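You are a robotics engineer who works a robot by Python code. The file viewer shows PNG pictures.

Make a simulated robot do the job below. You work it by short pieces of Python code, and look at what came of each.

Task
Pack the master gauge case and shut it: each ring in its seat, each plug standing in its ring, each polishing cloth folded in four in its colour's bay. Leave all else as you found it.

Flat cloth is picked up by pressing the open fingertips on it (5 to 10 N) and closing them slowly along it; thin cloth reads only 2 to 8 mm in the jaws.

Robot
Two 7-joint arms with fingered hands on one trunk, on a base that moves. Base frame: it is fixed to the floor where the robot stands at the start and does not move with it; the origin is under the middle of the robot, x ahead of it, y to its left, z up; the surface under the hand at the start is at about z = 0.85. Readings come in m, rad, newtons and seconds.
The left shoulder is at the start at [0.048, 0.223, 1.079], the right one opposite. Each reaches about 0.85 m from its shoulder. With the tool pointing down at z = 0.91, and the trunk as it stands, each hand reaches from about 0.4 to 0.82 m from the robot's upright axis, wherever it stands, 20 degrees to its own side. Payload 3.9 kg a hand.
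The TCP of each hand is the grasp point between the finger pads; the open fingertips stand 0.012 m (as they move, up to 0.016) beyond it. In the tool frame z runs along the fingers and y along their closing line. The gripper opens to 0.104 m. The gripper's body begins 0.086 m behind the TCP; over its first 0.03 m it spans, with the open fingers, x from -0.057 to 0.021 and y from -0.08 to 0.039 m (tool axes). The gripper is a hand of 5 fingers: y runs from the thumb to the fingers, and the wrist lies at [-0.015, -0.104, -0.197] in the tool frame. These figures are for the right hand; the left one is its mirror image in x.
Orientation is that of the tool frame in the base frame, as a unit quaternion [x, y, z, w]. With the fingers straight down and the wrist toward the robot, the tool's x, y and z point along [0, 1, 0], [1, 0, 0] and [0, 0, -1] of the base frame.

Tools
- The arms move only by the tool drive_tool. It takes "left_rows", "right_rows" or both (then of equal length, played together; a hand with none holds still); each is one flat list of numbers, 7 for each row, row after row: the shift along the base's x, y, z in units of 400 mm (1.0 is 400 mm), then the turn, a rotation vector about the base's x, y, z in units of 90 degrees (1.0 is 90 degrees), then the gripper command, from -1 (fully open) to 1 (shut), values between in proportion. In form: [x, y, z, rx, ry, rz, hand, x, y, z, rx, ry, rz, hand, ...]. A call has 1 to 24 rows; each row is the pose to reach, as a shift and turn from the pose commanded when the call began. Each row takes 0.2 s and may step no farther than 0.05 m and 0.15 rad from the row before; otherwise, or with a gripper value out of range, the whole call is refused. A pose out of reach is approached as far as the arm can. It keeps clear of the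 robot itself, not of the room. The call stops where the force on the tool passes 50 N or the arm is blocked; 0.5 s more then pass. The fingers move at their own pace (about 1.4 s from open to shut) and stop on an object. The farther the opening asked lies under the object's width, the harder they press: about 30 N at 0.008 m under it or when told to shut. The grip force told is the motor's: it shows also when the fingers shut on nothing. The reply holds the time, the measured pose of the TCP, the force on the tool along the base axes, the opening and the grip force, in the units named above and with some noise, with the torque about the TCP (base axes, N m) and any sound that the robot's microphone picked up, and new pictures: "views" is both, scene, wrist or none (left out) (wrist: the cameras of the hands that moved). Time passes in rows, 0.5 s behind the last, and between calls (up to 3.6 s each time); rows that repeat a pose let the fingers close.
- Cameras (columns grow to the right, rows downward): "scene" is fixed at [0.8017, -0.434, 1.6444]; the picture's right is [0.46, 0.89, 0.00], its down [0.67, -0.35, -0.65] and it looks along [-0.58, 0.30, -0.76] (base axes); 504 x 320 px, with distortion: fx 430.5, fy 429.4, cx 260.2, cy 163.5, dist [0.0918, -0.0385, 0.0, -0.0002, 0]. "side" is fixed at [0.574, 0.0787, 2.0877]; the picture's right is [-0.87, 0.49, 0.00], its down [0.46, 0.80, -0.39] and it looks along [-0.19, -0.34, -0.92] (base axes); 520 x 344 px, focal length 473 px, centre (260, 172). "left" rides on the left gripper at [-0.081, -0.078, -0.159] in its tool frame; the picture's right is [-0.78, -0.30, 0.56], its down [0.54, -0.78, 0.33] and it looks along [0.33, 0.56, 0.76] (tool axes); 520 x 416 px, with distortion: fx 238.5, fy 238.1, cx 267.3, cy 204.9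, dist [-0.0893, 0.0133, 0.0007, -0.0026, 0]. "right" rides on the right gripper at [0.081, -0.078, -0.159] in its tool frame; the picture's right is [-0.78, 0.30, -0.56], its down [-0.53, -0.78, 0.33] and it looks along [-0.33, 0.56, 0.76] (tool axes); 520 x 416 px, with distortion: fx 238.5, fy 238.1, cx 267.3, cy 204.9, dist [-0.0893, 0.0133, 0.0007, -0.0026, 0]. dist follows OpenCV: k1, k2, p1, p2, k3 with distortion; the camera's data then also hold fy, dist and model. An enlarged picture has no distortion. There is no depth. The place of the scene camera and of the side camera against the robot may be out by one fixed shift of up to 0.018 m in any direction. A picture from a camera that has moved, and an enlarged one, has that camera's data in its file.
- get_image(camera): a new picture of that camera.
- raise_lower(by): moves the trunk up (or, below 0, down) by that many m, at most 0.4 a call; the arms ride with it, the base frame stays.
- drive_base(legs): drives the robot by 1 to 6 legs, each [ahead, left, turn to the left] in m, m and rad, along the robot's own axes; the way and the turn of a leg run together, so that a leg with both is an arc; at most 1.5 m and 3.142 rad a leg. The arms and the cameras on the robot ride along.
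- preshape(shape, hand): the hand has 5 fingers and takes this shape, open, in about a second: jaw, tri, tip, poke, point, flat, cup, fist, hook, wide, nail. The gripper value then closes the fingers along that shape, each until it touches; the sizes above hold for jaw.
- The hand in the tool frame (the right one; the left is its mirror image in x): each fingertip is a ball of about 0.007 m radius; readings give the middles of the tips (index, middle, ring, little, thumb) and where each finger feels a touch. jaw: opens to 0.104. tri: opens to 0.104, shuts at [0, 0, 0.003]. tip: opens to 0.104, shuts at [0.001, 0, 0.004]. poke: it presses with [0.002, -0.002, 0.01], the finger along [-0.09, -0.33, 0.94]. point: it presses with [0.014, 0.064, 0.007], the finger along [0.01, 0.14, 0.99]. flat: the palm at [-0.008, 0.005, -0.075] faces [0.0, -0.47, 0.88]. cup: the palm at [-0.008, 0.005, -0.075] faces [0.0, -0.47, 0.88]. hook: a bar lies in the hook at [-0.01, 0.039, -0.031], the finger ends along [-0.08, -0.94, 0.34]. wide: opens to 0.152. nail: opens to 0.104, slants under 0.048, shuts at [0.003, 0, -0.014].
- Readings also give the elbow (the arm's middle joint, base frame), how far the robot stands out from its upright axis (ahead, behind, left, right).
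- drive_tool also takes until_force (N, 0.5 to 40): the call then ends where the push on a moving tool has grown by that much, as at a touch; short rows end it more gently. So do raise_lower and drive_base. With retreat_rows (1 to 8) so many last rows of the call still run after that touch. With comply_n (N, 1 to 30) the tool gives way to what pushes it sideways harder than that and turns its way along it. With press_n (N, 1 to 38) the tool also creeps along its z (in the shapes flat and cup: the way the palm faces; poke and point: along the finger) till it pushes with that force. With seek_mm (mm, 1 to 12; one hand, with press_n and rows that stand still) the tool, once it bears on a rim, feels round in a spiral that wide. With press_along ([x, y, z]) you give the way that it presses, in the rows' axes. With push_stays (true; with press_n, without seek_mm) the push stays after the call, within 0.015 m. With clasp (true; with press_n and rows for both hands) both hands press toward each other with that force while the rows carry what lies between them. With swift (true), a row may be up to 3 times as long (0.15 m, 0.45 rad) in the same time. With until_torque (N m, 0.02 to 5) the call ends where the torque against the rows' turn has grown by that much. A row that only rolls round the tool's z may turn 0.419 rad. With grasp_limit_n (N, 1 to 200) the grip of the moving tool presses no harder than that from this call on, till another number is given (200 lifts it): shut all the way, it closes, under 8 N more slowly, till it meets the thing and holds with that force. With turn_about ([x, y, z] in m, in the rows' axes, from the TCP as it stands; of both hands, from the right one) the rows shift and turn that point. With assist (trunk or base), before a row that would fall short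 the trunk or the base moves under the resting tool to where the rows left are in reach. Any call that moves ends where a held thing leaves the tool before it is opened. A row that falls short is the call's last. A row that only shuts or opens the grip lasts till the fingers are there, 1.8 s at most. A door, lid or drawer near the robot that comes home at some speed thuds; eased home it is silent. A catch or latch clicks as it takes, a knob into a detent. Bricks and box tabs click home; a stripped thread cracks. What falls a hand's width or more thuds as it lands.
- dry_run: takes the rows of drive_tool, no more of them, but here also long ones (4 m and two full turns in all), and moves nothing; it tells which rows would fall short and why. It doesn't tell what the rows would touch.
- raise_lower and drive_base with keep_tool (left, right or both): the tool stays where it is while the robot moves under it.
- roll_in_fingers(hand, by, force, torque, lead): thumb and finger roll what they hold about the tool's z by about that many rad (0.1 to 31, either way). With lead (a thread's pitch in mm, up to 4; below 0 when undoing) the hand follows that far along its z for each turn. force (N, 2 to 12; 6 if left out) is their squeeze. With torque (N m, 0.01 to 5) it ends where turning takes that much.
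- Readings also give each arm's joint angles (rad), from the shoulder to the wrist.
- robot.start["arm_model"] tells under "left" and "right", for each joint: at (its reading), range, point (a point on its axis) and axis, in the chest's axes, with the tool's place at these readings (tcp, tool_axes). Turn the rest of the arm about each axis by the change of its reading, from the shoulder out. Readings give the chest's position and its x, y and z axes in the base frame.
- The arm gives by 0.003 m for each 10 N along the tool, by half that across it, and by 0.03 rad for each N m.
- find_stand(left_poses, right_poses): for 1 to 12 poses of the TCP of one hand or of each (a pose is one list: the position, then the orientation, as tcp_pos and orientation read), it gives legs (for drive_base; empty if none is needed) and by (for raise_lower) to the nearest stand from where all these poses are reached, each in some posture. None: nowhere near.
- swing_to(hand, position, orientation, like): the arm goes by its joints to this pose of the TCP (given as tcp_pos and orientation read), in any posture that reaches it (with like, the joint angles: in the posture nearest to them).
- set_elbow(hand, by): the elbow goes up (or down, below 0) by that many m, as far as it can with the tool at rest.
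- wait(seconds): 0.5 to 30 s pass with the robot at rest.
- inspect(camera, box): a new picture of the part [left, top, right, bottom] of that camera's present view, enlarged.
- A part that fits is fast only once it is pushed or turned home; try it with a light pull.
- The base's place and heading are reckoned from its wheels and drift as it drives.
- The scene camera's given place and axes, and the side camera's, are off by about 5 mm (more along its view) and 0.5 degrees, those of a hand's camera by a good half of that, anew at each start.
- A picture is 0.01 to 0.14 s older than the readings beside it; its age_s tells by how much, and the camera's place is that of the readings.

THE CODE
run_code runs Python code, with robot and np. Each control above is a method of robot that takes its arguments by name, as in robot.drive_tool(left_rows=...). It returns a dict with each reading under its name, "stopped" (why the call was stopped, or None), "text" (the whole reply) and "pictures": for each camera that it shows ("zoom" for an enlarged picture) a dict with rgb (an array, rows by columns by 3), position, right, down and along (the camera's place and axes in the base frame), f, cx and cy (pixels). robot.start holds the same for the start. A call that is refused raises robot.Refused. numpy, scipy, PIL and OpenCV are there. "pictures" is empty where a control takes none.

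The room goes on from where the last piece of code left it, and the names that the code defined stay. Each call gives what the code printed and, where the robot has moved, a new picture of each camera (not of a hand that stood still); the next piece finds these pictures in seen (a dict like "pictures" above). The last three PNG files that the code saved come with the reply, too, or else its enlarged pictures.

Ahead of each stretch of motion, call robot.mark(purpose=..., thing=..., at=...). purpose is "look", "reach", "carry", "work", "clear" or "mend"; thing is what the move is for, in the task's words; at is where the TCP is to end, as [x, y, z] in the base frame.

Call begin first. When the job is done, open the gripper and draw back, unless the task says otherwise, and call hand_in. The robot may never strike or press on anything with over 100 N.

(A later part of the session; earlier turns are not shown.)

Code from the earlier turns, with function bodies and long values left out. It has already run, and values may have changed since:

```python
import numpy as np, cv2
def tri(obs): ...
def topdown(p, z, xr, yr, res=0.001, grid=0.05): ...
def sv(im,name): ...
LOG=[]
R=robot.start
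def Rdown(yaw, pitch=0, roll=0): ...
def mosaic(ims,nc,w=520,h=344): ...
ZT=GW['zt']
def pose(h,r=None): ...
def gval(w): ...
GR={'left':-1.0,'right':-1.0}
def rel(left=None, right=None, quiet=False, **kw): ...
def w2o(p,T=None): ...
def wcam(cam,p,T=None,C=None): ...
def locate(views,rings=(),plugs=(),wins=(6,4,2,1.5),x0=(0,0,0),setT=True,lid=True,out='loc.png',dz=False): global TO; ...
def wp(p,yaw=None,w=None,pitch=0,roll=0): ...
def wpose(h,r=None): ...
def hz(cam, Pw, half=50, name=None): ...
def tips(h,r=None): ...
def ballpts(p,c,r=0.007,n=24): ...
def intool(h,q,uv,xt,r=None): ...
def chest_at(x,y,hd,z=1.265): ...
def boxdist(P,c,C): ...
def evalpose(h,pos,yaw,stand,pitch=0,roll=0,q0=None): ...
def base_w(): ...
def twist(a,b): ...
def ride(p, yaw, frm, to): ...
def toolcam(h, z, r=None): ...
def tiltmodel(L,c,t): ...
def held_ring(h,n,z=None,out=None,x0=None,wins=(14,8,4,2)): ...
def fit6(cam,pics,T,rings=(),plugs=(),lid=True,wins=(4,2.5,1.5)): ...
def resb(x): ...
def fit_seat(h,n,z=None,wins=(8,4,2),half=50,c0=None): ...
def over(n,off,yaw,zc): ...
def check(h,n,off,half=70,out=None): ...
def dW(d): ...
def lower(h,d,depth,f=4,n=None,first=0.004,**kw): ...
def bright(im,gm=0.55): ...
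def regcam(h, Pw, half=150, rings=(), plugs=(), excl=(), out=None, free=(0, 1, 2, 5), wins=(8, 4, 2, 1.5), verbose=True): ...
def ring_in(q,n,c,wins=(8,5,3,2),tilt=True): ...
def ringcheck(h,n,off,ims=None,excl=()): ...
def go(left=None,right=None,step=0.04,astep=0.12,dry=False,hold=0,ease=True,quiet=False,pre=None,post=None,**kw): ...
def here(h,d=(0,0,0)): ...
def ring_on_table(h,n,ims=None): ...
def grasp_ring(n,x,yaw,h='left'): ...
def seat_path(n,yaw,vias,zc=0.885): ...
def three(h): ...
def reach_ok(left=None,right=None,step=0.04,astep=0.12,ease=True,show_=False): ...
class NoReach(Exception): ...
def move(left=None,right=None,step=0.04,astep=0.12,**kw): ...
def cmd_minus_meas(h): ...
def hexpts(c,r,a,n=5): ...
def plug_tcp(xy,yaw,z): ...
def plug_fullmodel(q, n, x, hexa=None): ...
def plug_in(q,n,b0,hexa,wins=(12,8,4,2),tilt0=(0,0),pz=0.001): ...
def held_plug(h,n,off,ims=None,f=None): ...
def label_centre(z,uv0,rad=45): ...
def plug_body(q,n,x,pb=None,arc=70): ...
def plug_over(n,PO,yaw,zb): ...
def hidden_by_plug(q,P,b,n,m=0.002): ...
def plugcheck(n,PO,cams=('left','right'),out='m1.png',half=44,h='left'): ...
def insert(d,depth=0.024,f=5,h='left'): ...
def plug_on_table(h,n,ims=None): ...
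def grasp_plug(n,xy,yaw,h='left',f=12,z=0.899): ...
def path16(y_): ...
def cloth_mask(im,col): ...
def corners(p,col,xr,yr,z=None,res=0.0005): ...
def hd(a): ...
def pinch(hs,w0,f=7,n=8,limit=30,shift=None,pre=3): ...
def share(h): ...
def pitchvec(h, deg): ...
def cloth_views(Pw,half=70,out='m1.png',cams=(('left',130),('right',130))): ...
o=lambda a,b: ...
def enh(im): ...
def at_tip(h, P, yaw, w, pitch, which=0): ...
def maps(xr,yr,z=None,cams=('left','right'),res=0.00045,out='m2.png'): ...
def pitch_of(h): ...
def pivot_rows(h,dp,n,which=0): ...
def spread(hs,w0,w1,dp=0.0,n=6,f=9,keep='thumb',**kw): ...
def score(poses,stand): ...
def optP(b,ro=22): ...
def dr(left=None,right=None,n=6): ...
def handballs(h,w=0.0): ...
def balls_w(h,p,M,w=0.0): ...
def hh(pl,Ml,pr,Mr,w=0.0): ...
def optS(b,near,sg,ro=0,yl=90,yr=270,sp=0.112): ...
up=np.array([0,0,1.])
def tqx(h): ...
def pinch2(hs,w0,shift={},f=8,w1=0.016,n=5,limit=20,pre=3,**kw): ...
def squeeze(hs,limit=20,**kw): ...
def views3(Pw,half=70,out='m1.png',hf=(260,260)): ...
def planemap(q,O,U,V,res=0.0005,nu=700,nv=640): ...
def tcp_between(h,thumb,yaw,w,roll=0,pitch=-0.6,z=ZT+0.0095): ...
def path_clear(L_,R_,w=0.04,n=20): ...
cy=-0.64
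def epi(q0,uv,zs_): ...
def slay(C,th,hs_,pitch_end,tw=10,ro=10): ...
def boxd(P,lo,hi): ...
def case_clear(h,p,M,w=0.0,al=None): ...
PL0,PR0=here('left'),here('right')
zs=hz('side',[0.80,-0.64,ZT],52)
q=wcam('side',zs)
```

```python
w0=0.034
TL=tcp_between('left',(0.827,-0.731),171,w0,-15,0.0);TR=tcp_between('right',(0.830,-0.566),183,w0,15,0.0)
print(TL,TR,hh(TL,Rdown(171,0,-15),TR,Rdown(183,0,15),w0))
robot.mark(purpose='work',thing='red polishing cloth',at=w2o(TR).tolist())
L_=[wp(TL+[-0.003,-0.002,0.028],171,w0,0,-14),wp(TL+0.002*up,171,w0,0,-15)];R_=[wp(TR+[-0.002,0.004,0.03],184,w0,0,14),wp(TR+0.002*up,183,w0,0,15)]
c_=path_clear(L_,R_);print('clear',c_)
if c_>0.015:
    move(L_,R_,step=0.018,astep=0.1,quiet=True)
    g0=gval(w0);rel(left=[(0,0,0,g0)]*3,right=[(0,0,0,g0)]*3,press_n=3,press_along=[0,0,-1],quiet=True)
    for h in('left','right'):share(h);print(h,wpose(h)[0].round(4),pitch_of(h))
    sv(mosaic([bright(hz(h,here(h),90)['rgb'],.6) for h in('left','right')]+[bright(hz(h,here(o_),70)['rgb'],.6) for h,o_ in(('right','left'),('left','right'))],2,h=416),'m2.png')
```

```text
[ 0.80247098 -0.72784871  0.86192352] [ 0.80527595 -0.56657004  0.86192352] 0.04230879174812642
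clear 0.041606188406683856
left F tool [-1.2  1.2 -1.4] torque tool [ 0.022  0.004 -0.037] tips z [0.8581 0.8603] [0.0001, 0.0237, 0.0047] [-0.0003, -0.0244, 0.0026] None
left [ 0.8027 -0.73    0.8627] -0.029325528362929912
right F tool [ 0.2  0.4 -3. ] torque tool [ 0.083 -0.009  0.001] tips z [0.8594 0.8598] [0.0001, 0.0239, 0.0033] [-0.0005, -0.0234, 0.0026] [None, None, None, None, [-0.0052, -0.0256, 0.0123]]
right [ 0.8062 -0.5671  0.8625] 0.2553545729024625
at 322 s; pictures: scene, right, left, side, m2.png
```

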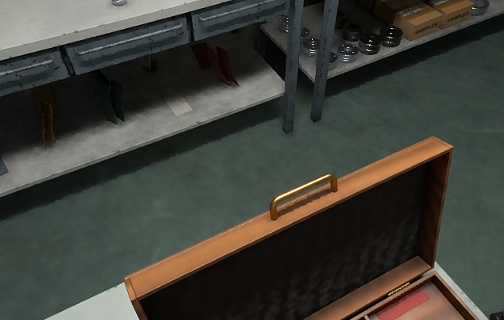

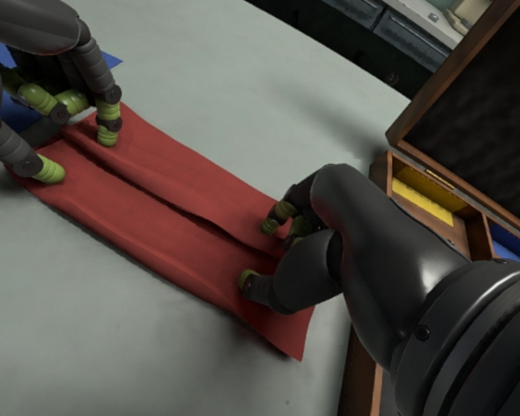

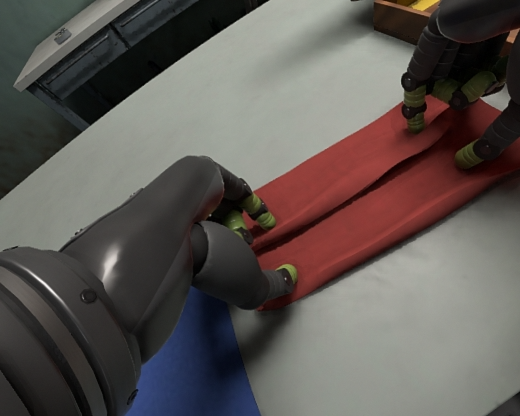

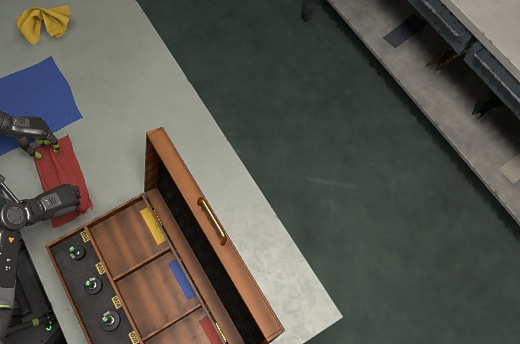

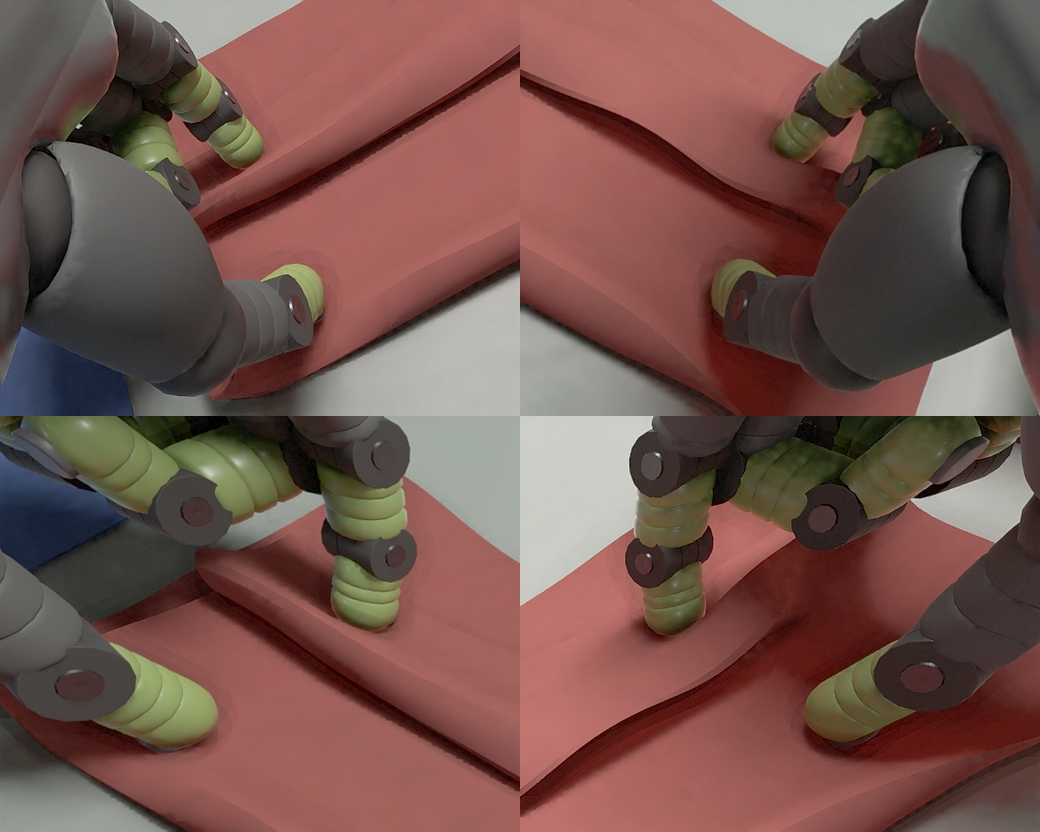

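```python
def spread2(W,dp,w0,n=6,f=3,**kw):
    rows={}
    for h in W:
        p,M=pose(h);d=np.r_[M[:2,1],0];d/=np.linalg.norm(d);v=pitchvec(h,dp[h]);w1=W[h]
        rows[h]=[(0,0,0,gval(w0),v)]+[tuple(d*(w1-w0)/2*(k+1)/n)+(gval(w0+(w1-w0)*(k+1)/n),v) for k in range(n)]
        rows[h].append(rows[h][-1])
    rel(**rows,press_n=f,quiet=True,**kw)
    for h in W: share(h);print(tips(h)[[0,4]].round(4),R[h+'_gripper_width'])
spread2({'left':w0+0.036,'right':w0+0.026},{'left':-0.2,'right':-0.7},w0,press_along=[0,0,-1])
PP=maps((0.70,0.92),(-0.81,-0.47),z=ZT+0.003,cams=('left','right'),res=0.00045)
views3([0.8,cy,0.86],60,hf=(200,200))
```

```text
left F tool [-1.3 -1.9 -3.7] torque tool [ 0.14   0.011 -0.038] tips z [0.8586 0.8599] [0.0002, 0.0358, 0.0041] [-0.0002, -0.0415, 0.0029] None
[[ 0.7509 -0.7217  0.8586]
 [ 0.8272 -0.7339  0.8599]] 0.0647
right F tool [-0.2 -1.2 -1. ] torque tool [-0.019 -0.    -0.005] tips z [0.8607 0.8614] [0.0015, 0.0246, 0.0022] [0.0009, -0.0243, 0.0015] None
[[ 0.7688 -0.5704  0.8607]
 [ 0.8176 -0.567   0.8614]] 0.0427
at 325 s; pictures: scene, right, left, side, m2.png, m1.png
```

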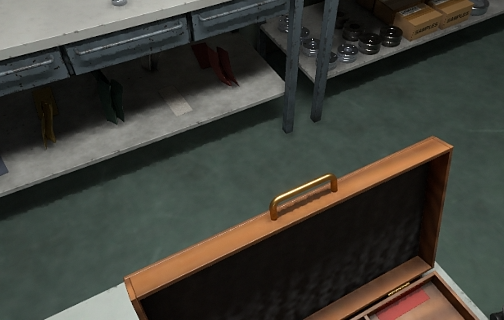

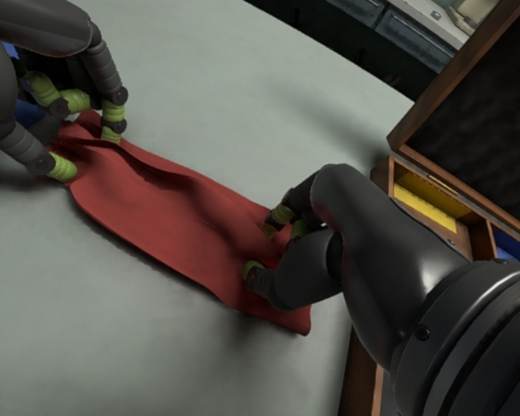

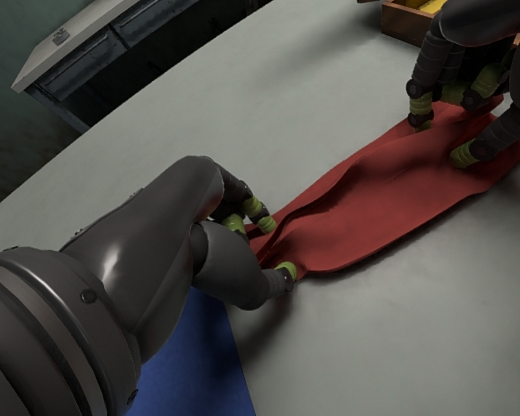

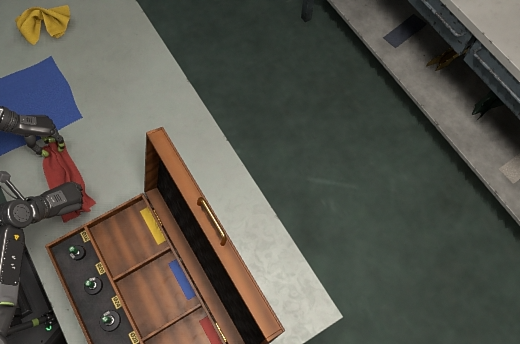

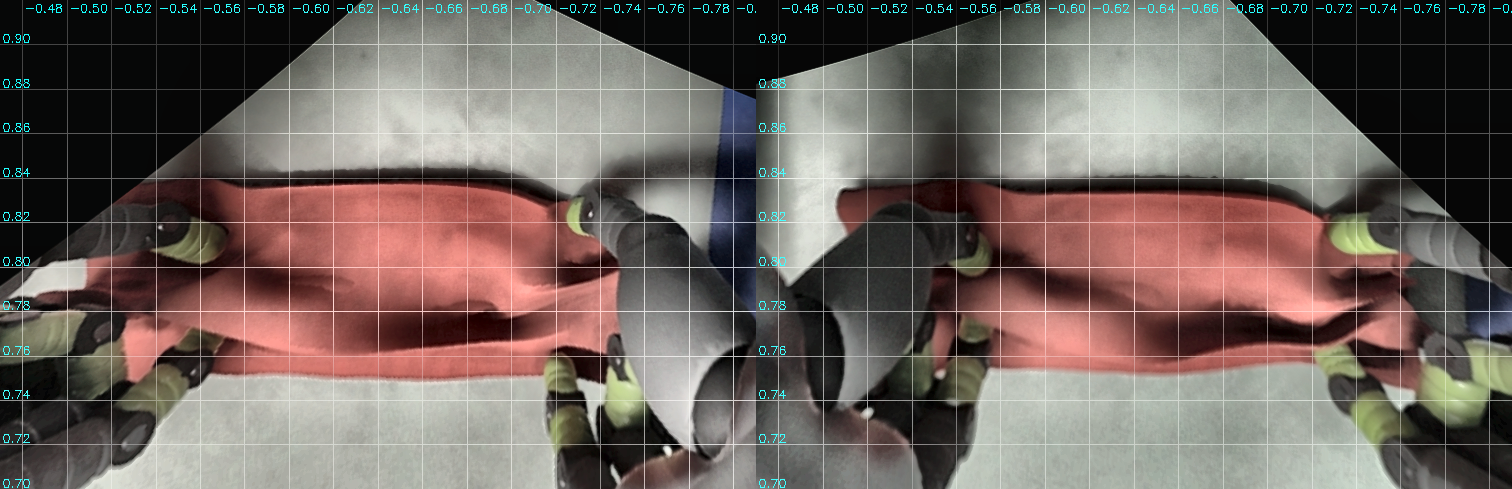

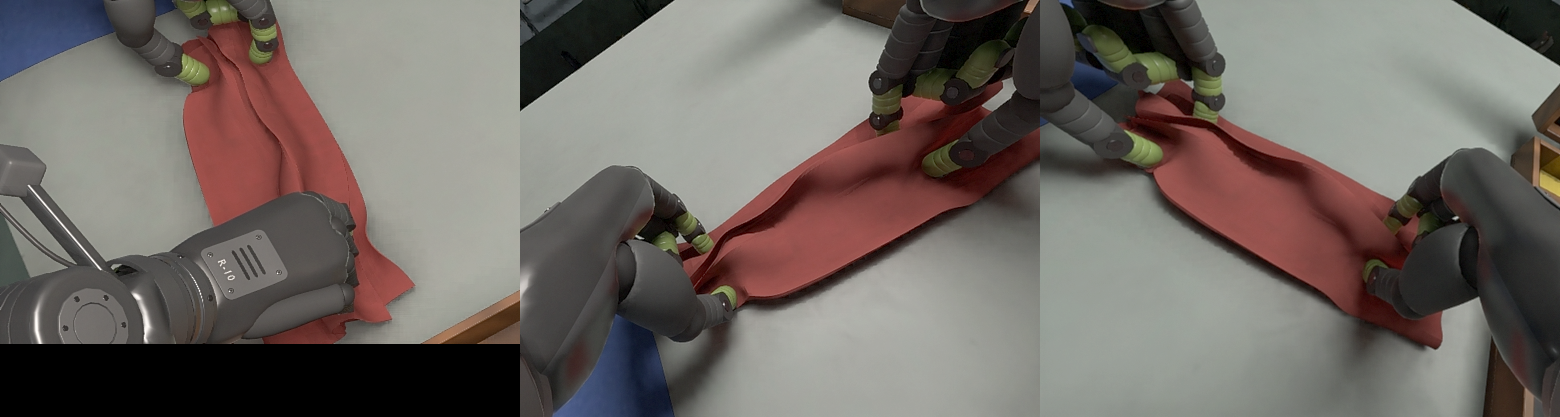

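```python
PL0,PR0=here('left'),here('right')
robot.mark(purpose='mend',thing='red polishing cloth',at=w2o(PR0+[0,0.025,0.06]).tolist())
go([wp(PL0+[0,0,0.02]),wp(PL0+[0,-0.02,0.06],168,None,0,-8)],[wp(PR0+[0,0,0.02]),wp(PR0+[0,0.025,0.06],192,None,0,8)],step=0.02)
PP=maps((0.70,0.92),(-0.81,-0.47),z=ZT+0.003,cams=('left','right'),res=0.00045)
views3([0.8,cy,0.86],60,hf=(200,200))
```

```text
left tcp [ 0.8238 -0.7451  0.9207] yaw 165.7 z [ 0.034  0.132 -0.991] F [0.6, 0.3, 0.2] w 0.0696 grip 0.1 elbow [1.0809, -1.0662, 1.0998] q [0.838, 0.707, -1.129, 1.899, 0.63, -1.136, 0.922]
right tcp [ 0.8411 -0.5421  0.9208] yaw -170.6 z [ 0.027 -0.141 -0.99 ] F [-0.1, -0.2, 0.6] w 0.0607 grip 0.0 elbow [1.0897, -0.2248, 1.0943] q [0.831, 0.707, -1.154, 1.957, 0.567, -1.192, 1.045]
left joints allow a turn about the tool's z of: [3.491, -2.269] | right joints allow a turn about the tool's z of: [2.094, -3.665] | robot x, y, heading: [1.2943, -0.6449, 3.135] | chest position: [1.3234, -0.646, 1.2663]
at 327 s; pictures: scene, right, left, side, m2.png, m1.png
```

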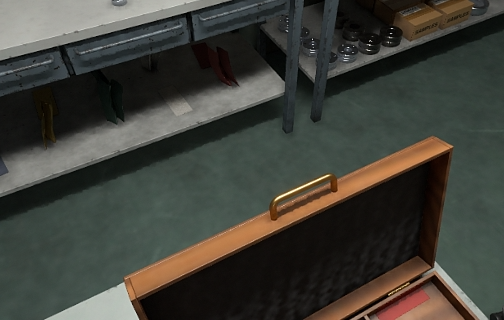

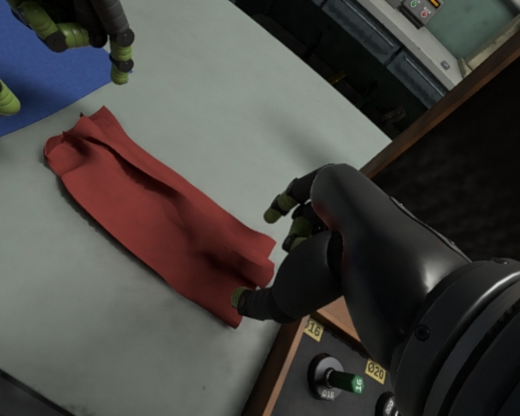

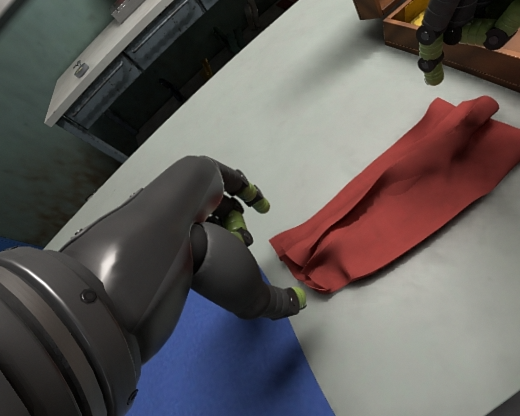

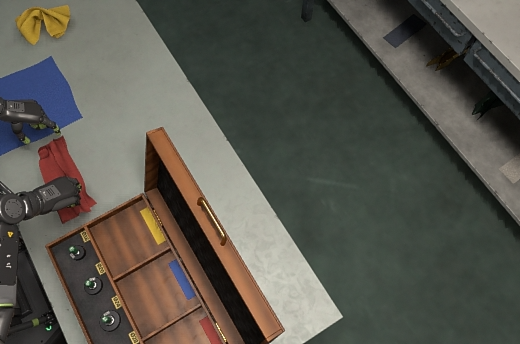

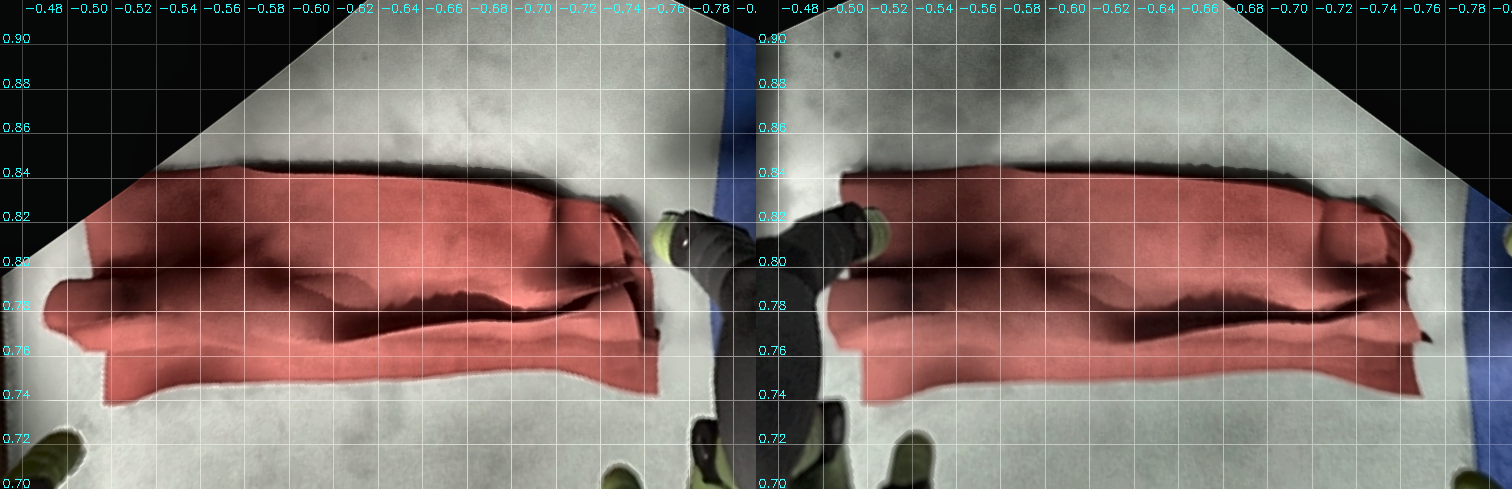

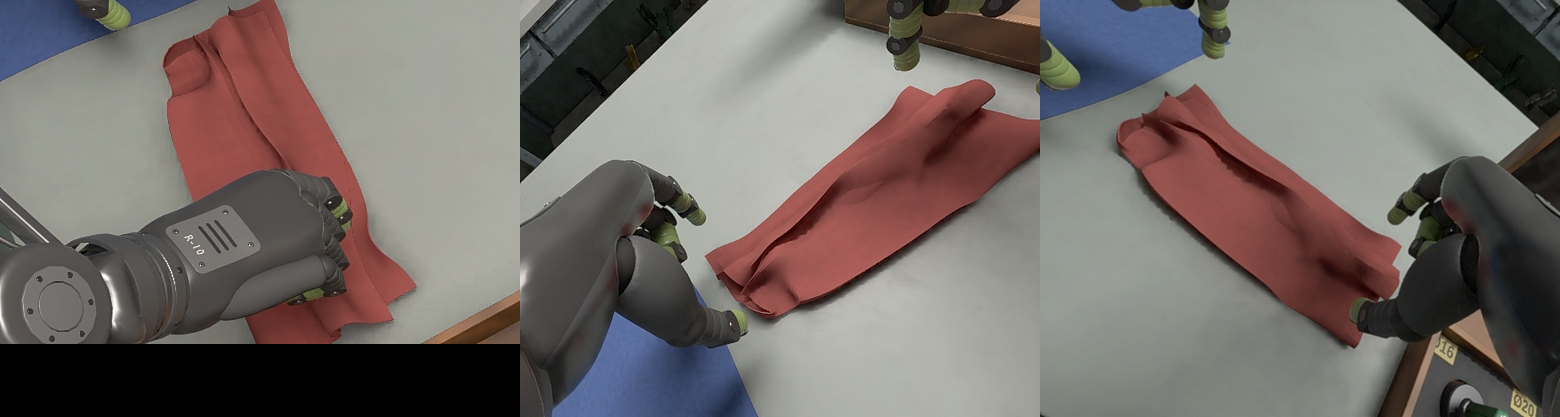

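```python
za=hz('side',[0.79,-0.515,ZT+0.01],26);zb=hz('side',[0.79,-0.75,ZT+0.01],26)
sv(mosaic([enh(za['rgb']),enh(zb['rgb'])],2,h=516),'m1.png')
ZZ={k:hz(h,P_,f_) for k,(h,P_,f_) in {'l-':('left',[0.785,-0.745,ZT],55),'r+':('right',[0.785,-0.53,ZT],60),'r-':('right',[0.785,-0.745,ZT],45),'l+':('left',[0.785,-0.52,ZT+0.005],45)}.items()}
sv(mosaic([enh(z['rgb']) for z in ZZ.values()],2,h=560),'m2.png')
```

```text
at 327 s; pictures: m1.png, m2.png
```

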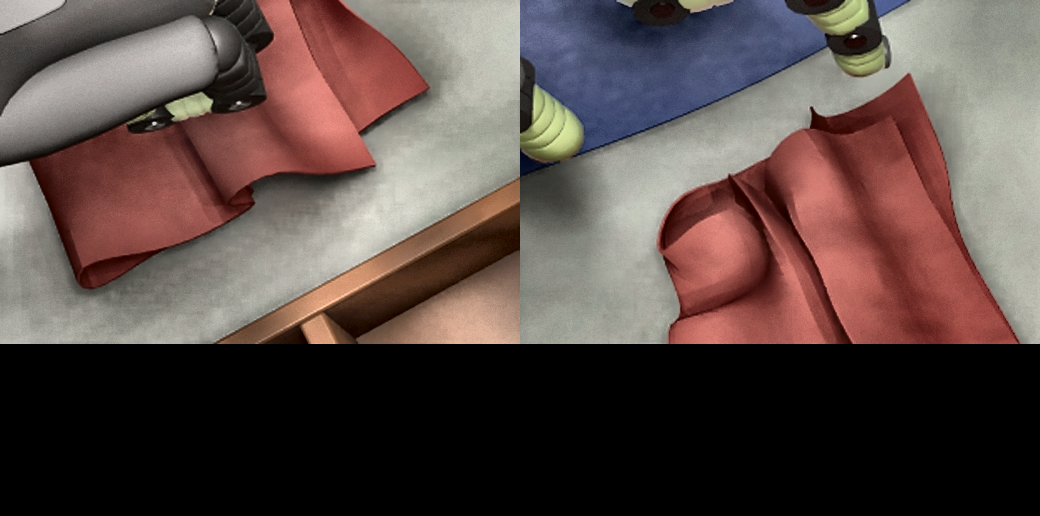

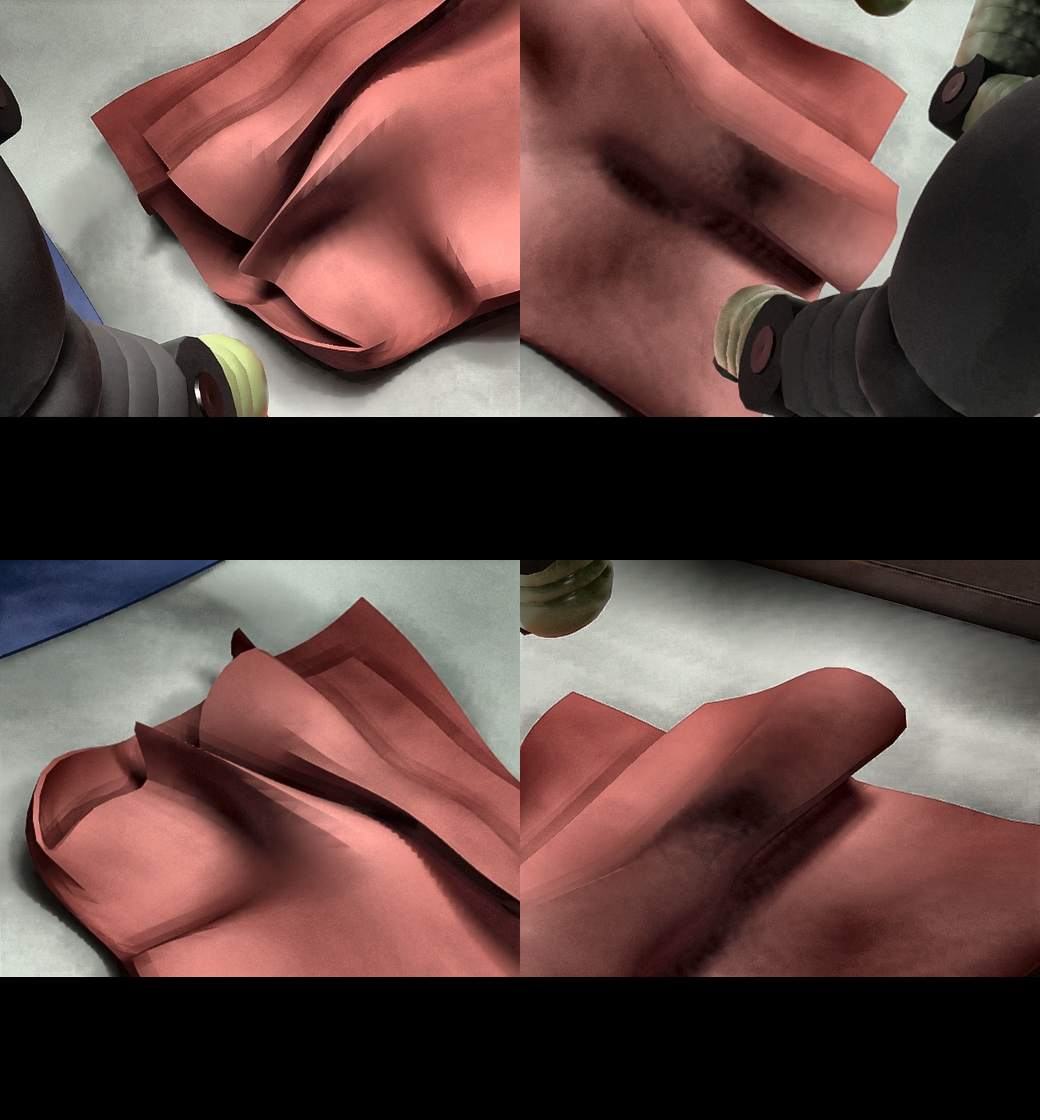

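```python
def xzmap(q,y,xr=(0.72,0.86),zr=(0.84,0.90),res=0.0002):
    nu,nv=int((xr[1]-xr[0])/res),int((zr[1]-zr[0])/res)
    im=enh(planemap(q,[xr[0],y,zr[1]],[1,0,0],[0,0,-1],res,nu,nv));im=np.ascontiguousarray(im)
    for x in np.arange(xr[0],xr[1],0.01):
        c=int((x-xr[0])/res);cv2.line(im,(c,0),(c,nv),(160,160,160),1);cv2.putText(im,'%.2f'%x,(c+1,10),0,0.35,(0,255,255),1)
    for z in np.arange(zr[0],zr[1],0.01):
        r=int((zr[1]-z)/res);cv2.line(im,(0,r),(nu,r),(160,160,160),1);cv2.putText(im,'%.2f'%z,(1,r-2),0,0.35,(0,255,255),1)
    return im
qa,qb=wcam('side',za),wcam('side',zb);Q={k:wcam({'l':'left','r':'right'}[k[0]],z) for k,z in ZZ.items()}
print('+ corner',tri([(qa,(374,166)),(Q['l+'],(186,144))]),'near extreme',tri([(qa,(229,200)),(Q['l+'],(385,160))]),tri([(qa,(229,200)),(Q['r+'],(318,293))]),'lowcorner',tri([(qa,(428,89)),(Q['l+'],(52,132))]))
print('- top corner',tri([(qb,(371,118)),(Q['l-'],(143,134)),(Q['r-'],(354,97))]),'spike',tri([(qb,(292,107)),(Q['r-'],(238,68))]),'ridge2',tri([(qb,(211,174)),(Q['l-'],(241,275)),(Q['r-'],(136,162))]),'arch',tri([(qb,(283,130)),(Q['r-'],(258,90))]))
sv(np.vstack([np.hstack([xzmap(qa,-0.512),xzmap(Q['l+'],-0.512)]),np.hstack([xzmap(qb,-0.756),xzmap(Q['r-'],-0.756)])]),'m1.png')
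```

```text
+ corner (array([ 0.7636108 , -0.50761056,  0.8530546 ]), [0.0012, 0.0012]) near extreme (array([ 0.79900548, -0.5103793 ,  0.86900616]), [0.0008, 0.0008]) (array([ 0.80028088, -0.5113461 ,  0.86633232]), [0.0, 0.0]) lowcorner (array([ 0.74175183, -0.51952351,  0.85643781]), [0.0013, 0.0013])
- top corner (array([ 0.75678031, -0.75583331,  0.85606637]), [0.0009, 0.0009, 0.0007]) spike (array([ 0.77380554, -0.76091201,  0.86948708]), [0.0001, 0.0001]) ridge2 (array([ 0.80135281, -0.7528416 ,  0.86882593]), [0.0005, 0.0007, 0.0009]) arch (array([ 0.77760263, -0.7509127 ,  0.8754033 ]), [0.0001, 0.0001])
at 327 s; pictures: m1.png
```

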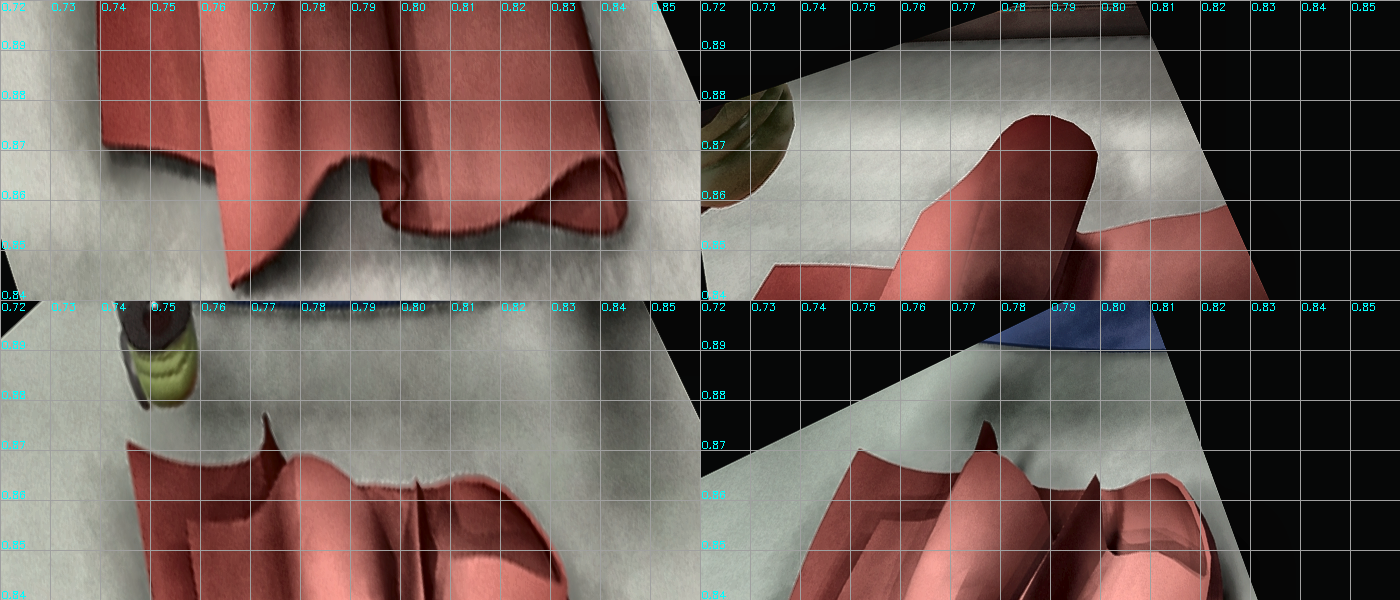

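```python
wl,wr=0.024,0.028
TL=tcp_between('left',(0.8435,-0.742),170,wl,-10,-0.3);TR=tcp_between('right',(0.857,-0.528),181,wr,10,-0.3)
print(TL,TR,hh(TL,Rdown(170,0,-10),TR,Rdown(181,0,10),0.028))
robot.mark(purpose='mend',thing='red polishing cloth',at=w2o(TR).tolist())
L_=[wp(TL+[0.003,0,0.03],170,wl,-0.3,-10),wp(TL+0.0015*up,170,wl,-0.3,-10)];R_=[wp(TR+[0.003,0,0.03],182,wr,-0.3,10),wp(TR+0.0015*up,181,wr,-0.3,10)]
c_=path_clear(L_,R_);print('clear',c_)
move(L_,R_,step=0.018,astep=0.1,quiet=True)
for h in('left','right'):share(h);print(h,tips(h)[[0,4]].round(4),pitch_of(h))
def tipviews(out='m2.png',a=80,b=55,g=.6,d=(0,0,0)):
    sv(mosaic([bright(hz(h,here(h,d),a)['rgb'],g) for h in('left','right')]+[bright(hz(h,here(o_,d),b)['rgb'],g) for h,o_ in(('right','left'),('left','right'))],2,h=416),out)
tipviews()
```

```text
[ 0.82412893 -0.73907807  0.86187388] [ 0.83535067 -0.5278916   0.86186309] 0.059261809527090814
clear 0.059080898250381375
left F tool [ 0.2 -0.1 -1.2] torque tool [-0.015  0.014  0.013] tips z [0.8608 0.863 ] [-0.0003, 0.0157, 0.0031] [0.0006, -0.0176, 0.0011] None
left [[ 0.8099 -0.7355  0.8608]
 [ 0.8424 -0.7426  0.863 ]] -0.5994241873041178
right F tool [-0.8 -0.7 -0.8] torque tool [ 0.001  0.04  -0.   ] tips z [0.8617 0.8623] [0.0002, 0.02, 0.0031] [-0.0001, -0.0208, 0.0028] None
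right [[ 0.8153 -0.5292  0.8617]
 [ 0.8561 -0.5279  0.8623]] -0.5875382584129768
at 329 s; pictures: scene, right, left, side, m2.png
```

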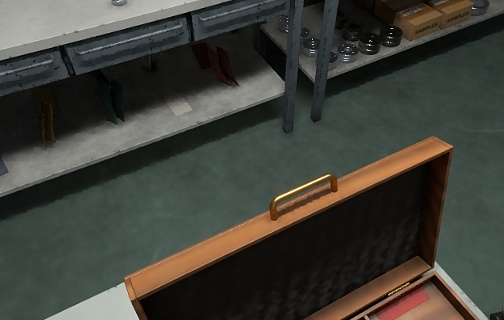

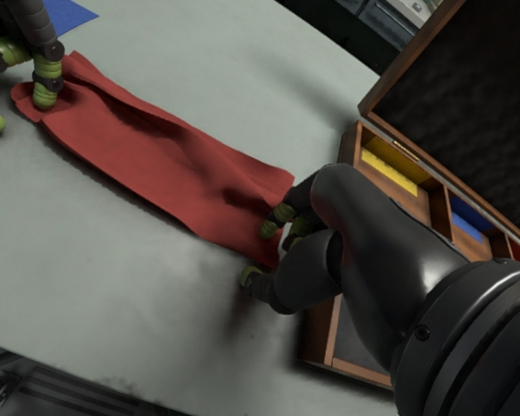

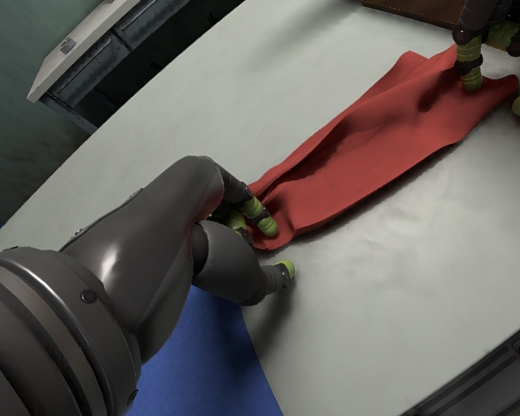

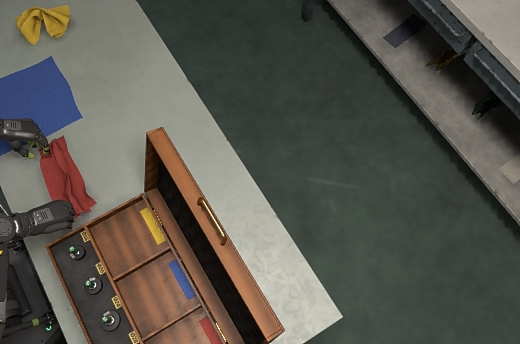

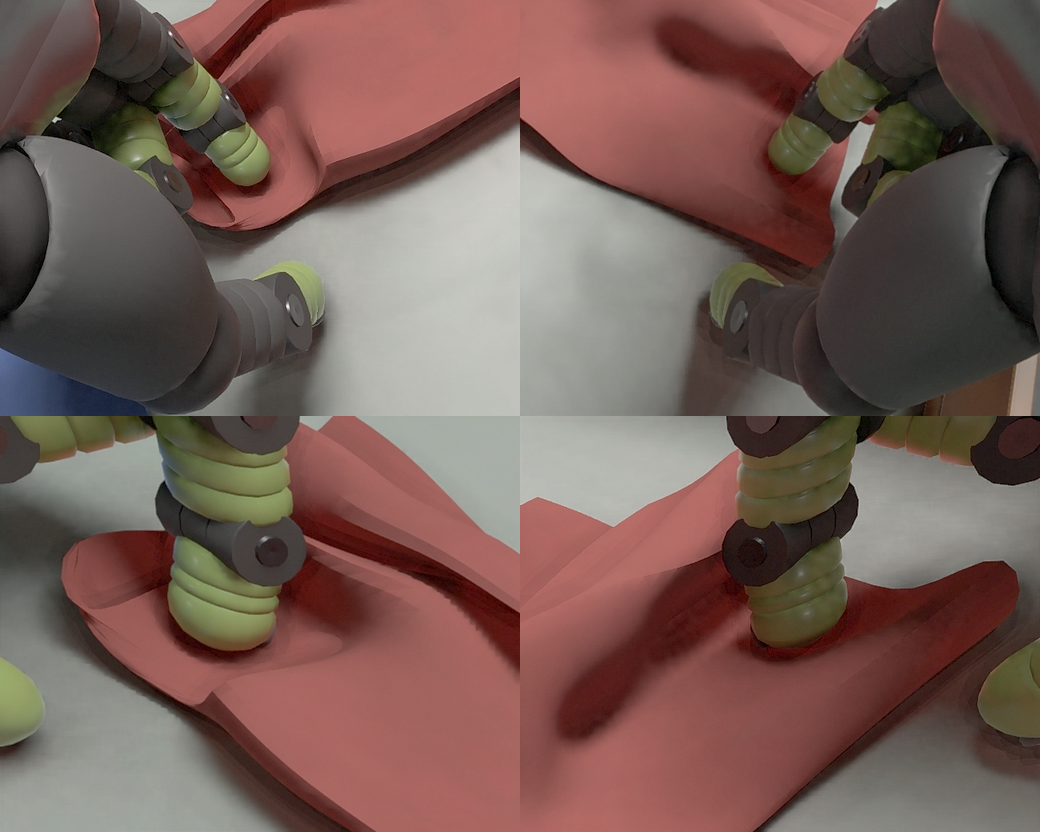

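```python
rows={}
for h,w_ in(('left',0.022),('right',0.028)):
    p,M=pose(h);d=np.r_[M[:2,1],0];d/=np.linalg.norm(d);n=5;dz=np.array([0,0,-0.0018])
    rows[h]=[tuple(dz)+(GR[h],)]+[tuple(dz+d*(w_/2)*(k+1)/n)+(gval(w_*(1-(k+1)/n)),) for k in range(n)]
    rows[h].append(rows[h][-1][:3]+(1.0,))
rel(**rows,grasp_limit_n=20,quiet=True)
for h in('left','right'):share(h);print(h,tips(h)[[0,4]].round(4),R[h+'_gripper_width'],R[h+'_grip_force'])
tipviews()
```

```text
left F tool [ 0.5 -0.4 -0.5] torque tool [ 0.017  0.046 -0.024] tips z [0.8612 0.8613] [-0.0021, 0.0031, 0.0019] [0.0028, -0.0043, 0.001] None
left [[ 0.8123 -0.7353  0.8612]
 [ 0.8187 -0.7415  0.8613]] 0.0019 20.0
right F tool [ 0.7  0.5 -2. ] torque tool [-0.004  0.03   0.029] tips z [0.859  0.8593] [0.0036, 0.0059, 0.0045] [-0.0001, -0.0089, 0.0037] None
right [[ 0.8156 -0.5332  0.859 ]
 [ 0.8303 -0.5291  0.8593]] 0.0 20.1
at 331 s; pictures: scene, right, left, side, m2.png
```

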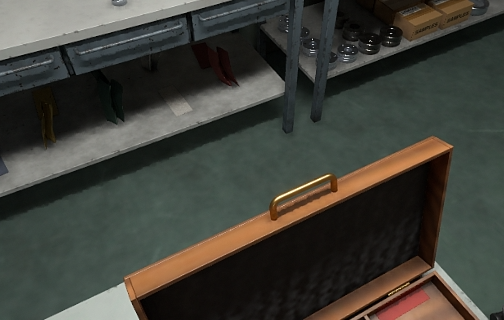

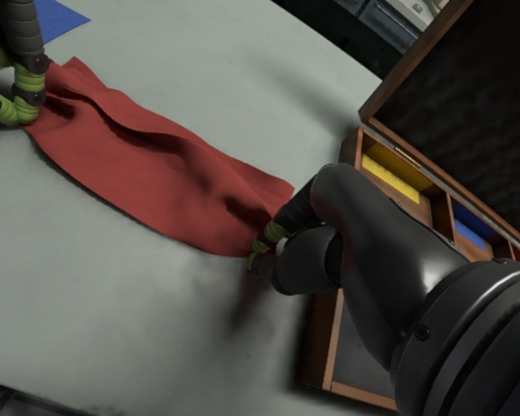

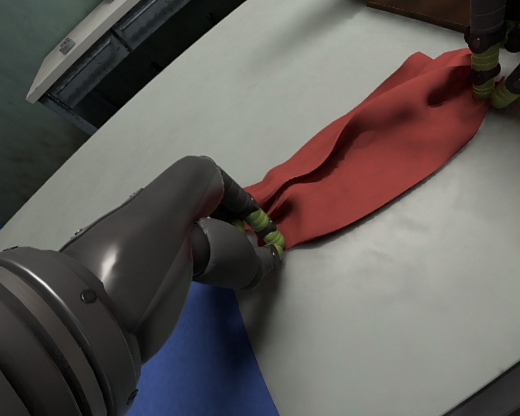

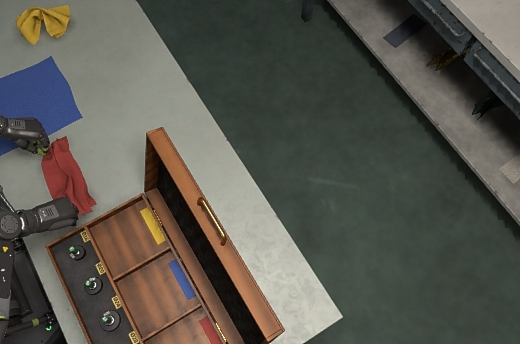

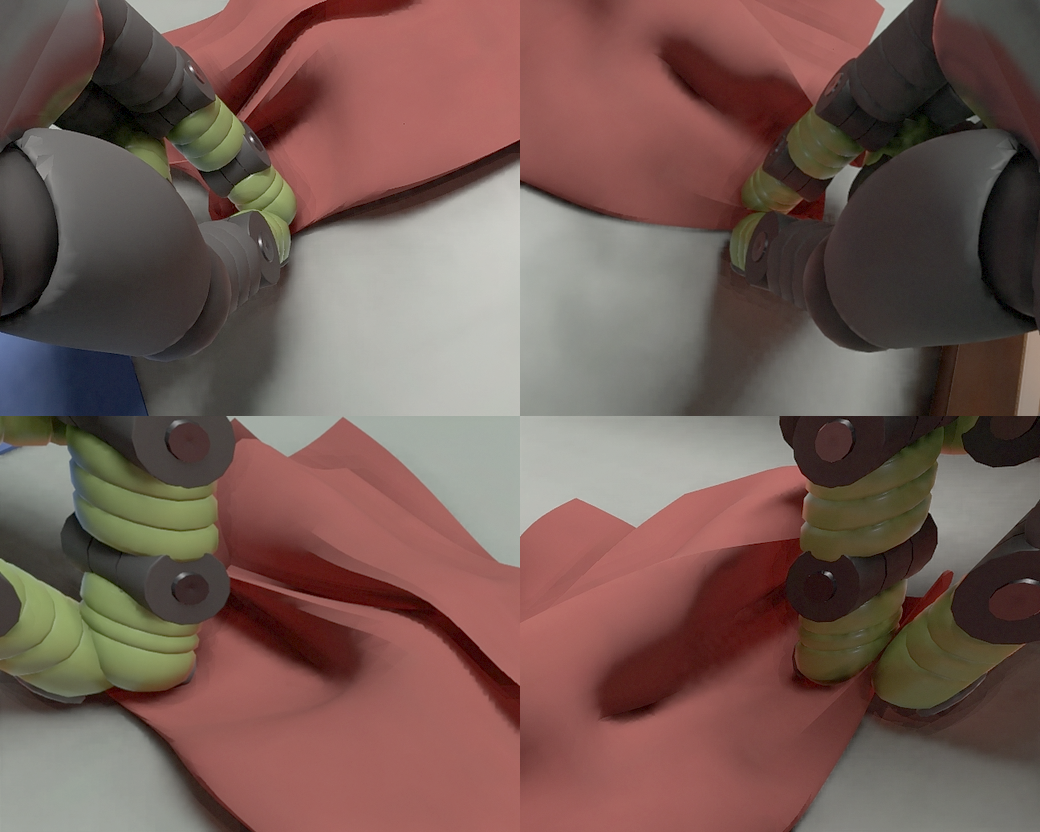

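```python
PL0,PR0=here('left'),here('right')
go([wp(PL0+[0,0,0.008]),wp(PL0+[0.004,0.004,0.02],170,0.03,-0.3,-10)],[wp(PR0+[0,0,0.006]),wp(PR0+[0,0,0.014])],pre={'left':gval(0.01)},step=0.008)
tipviews(d=(-0.01,0,-0.015),a=90,b=60)
PP=maps((0.70,0.92),(-0.81,-0.47),z=ZT+0.003,cams=('left','right'),res=0.00045,out='m1.png')
```

```text
left tcp [ 0.8591 -0.7357  0.8815] yaw 168.0 z [ 0.039  0.173 -0.984] F [-0.8, -1.1, -0.5] w 0.0272 grip 0.1 elbow [1.106, -1.068, 1.0747] q [0.719, 0.71, -1.157, 1.946, 0.492, -1.093, 1.047]
right tcp [ 0.8714 -0.5265  0.8755] yaw 178.8 z [ 0.007 -0.169 -0.986] F [0.1, 0.0, -0.5] w 0.0 grip 20.0 elbow [1.1226, -0.2155, 1.0723] q [0.677, 0.731, -1.164, 2.004, 0.356, -1.215, 1.283]
left joints allow a turn about the tool's z of: [3.665, -1.222] | right joints allow a turn about the tool's z of: [1.047, -0.873] | robot x, y, heading: [1.2943, -0.6449, 3.135] | chest position: [1.3249, -0.6451, 1.2657]
at 333 s; pictures: scene, right, left, side, m2.png, m1.png
```

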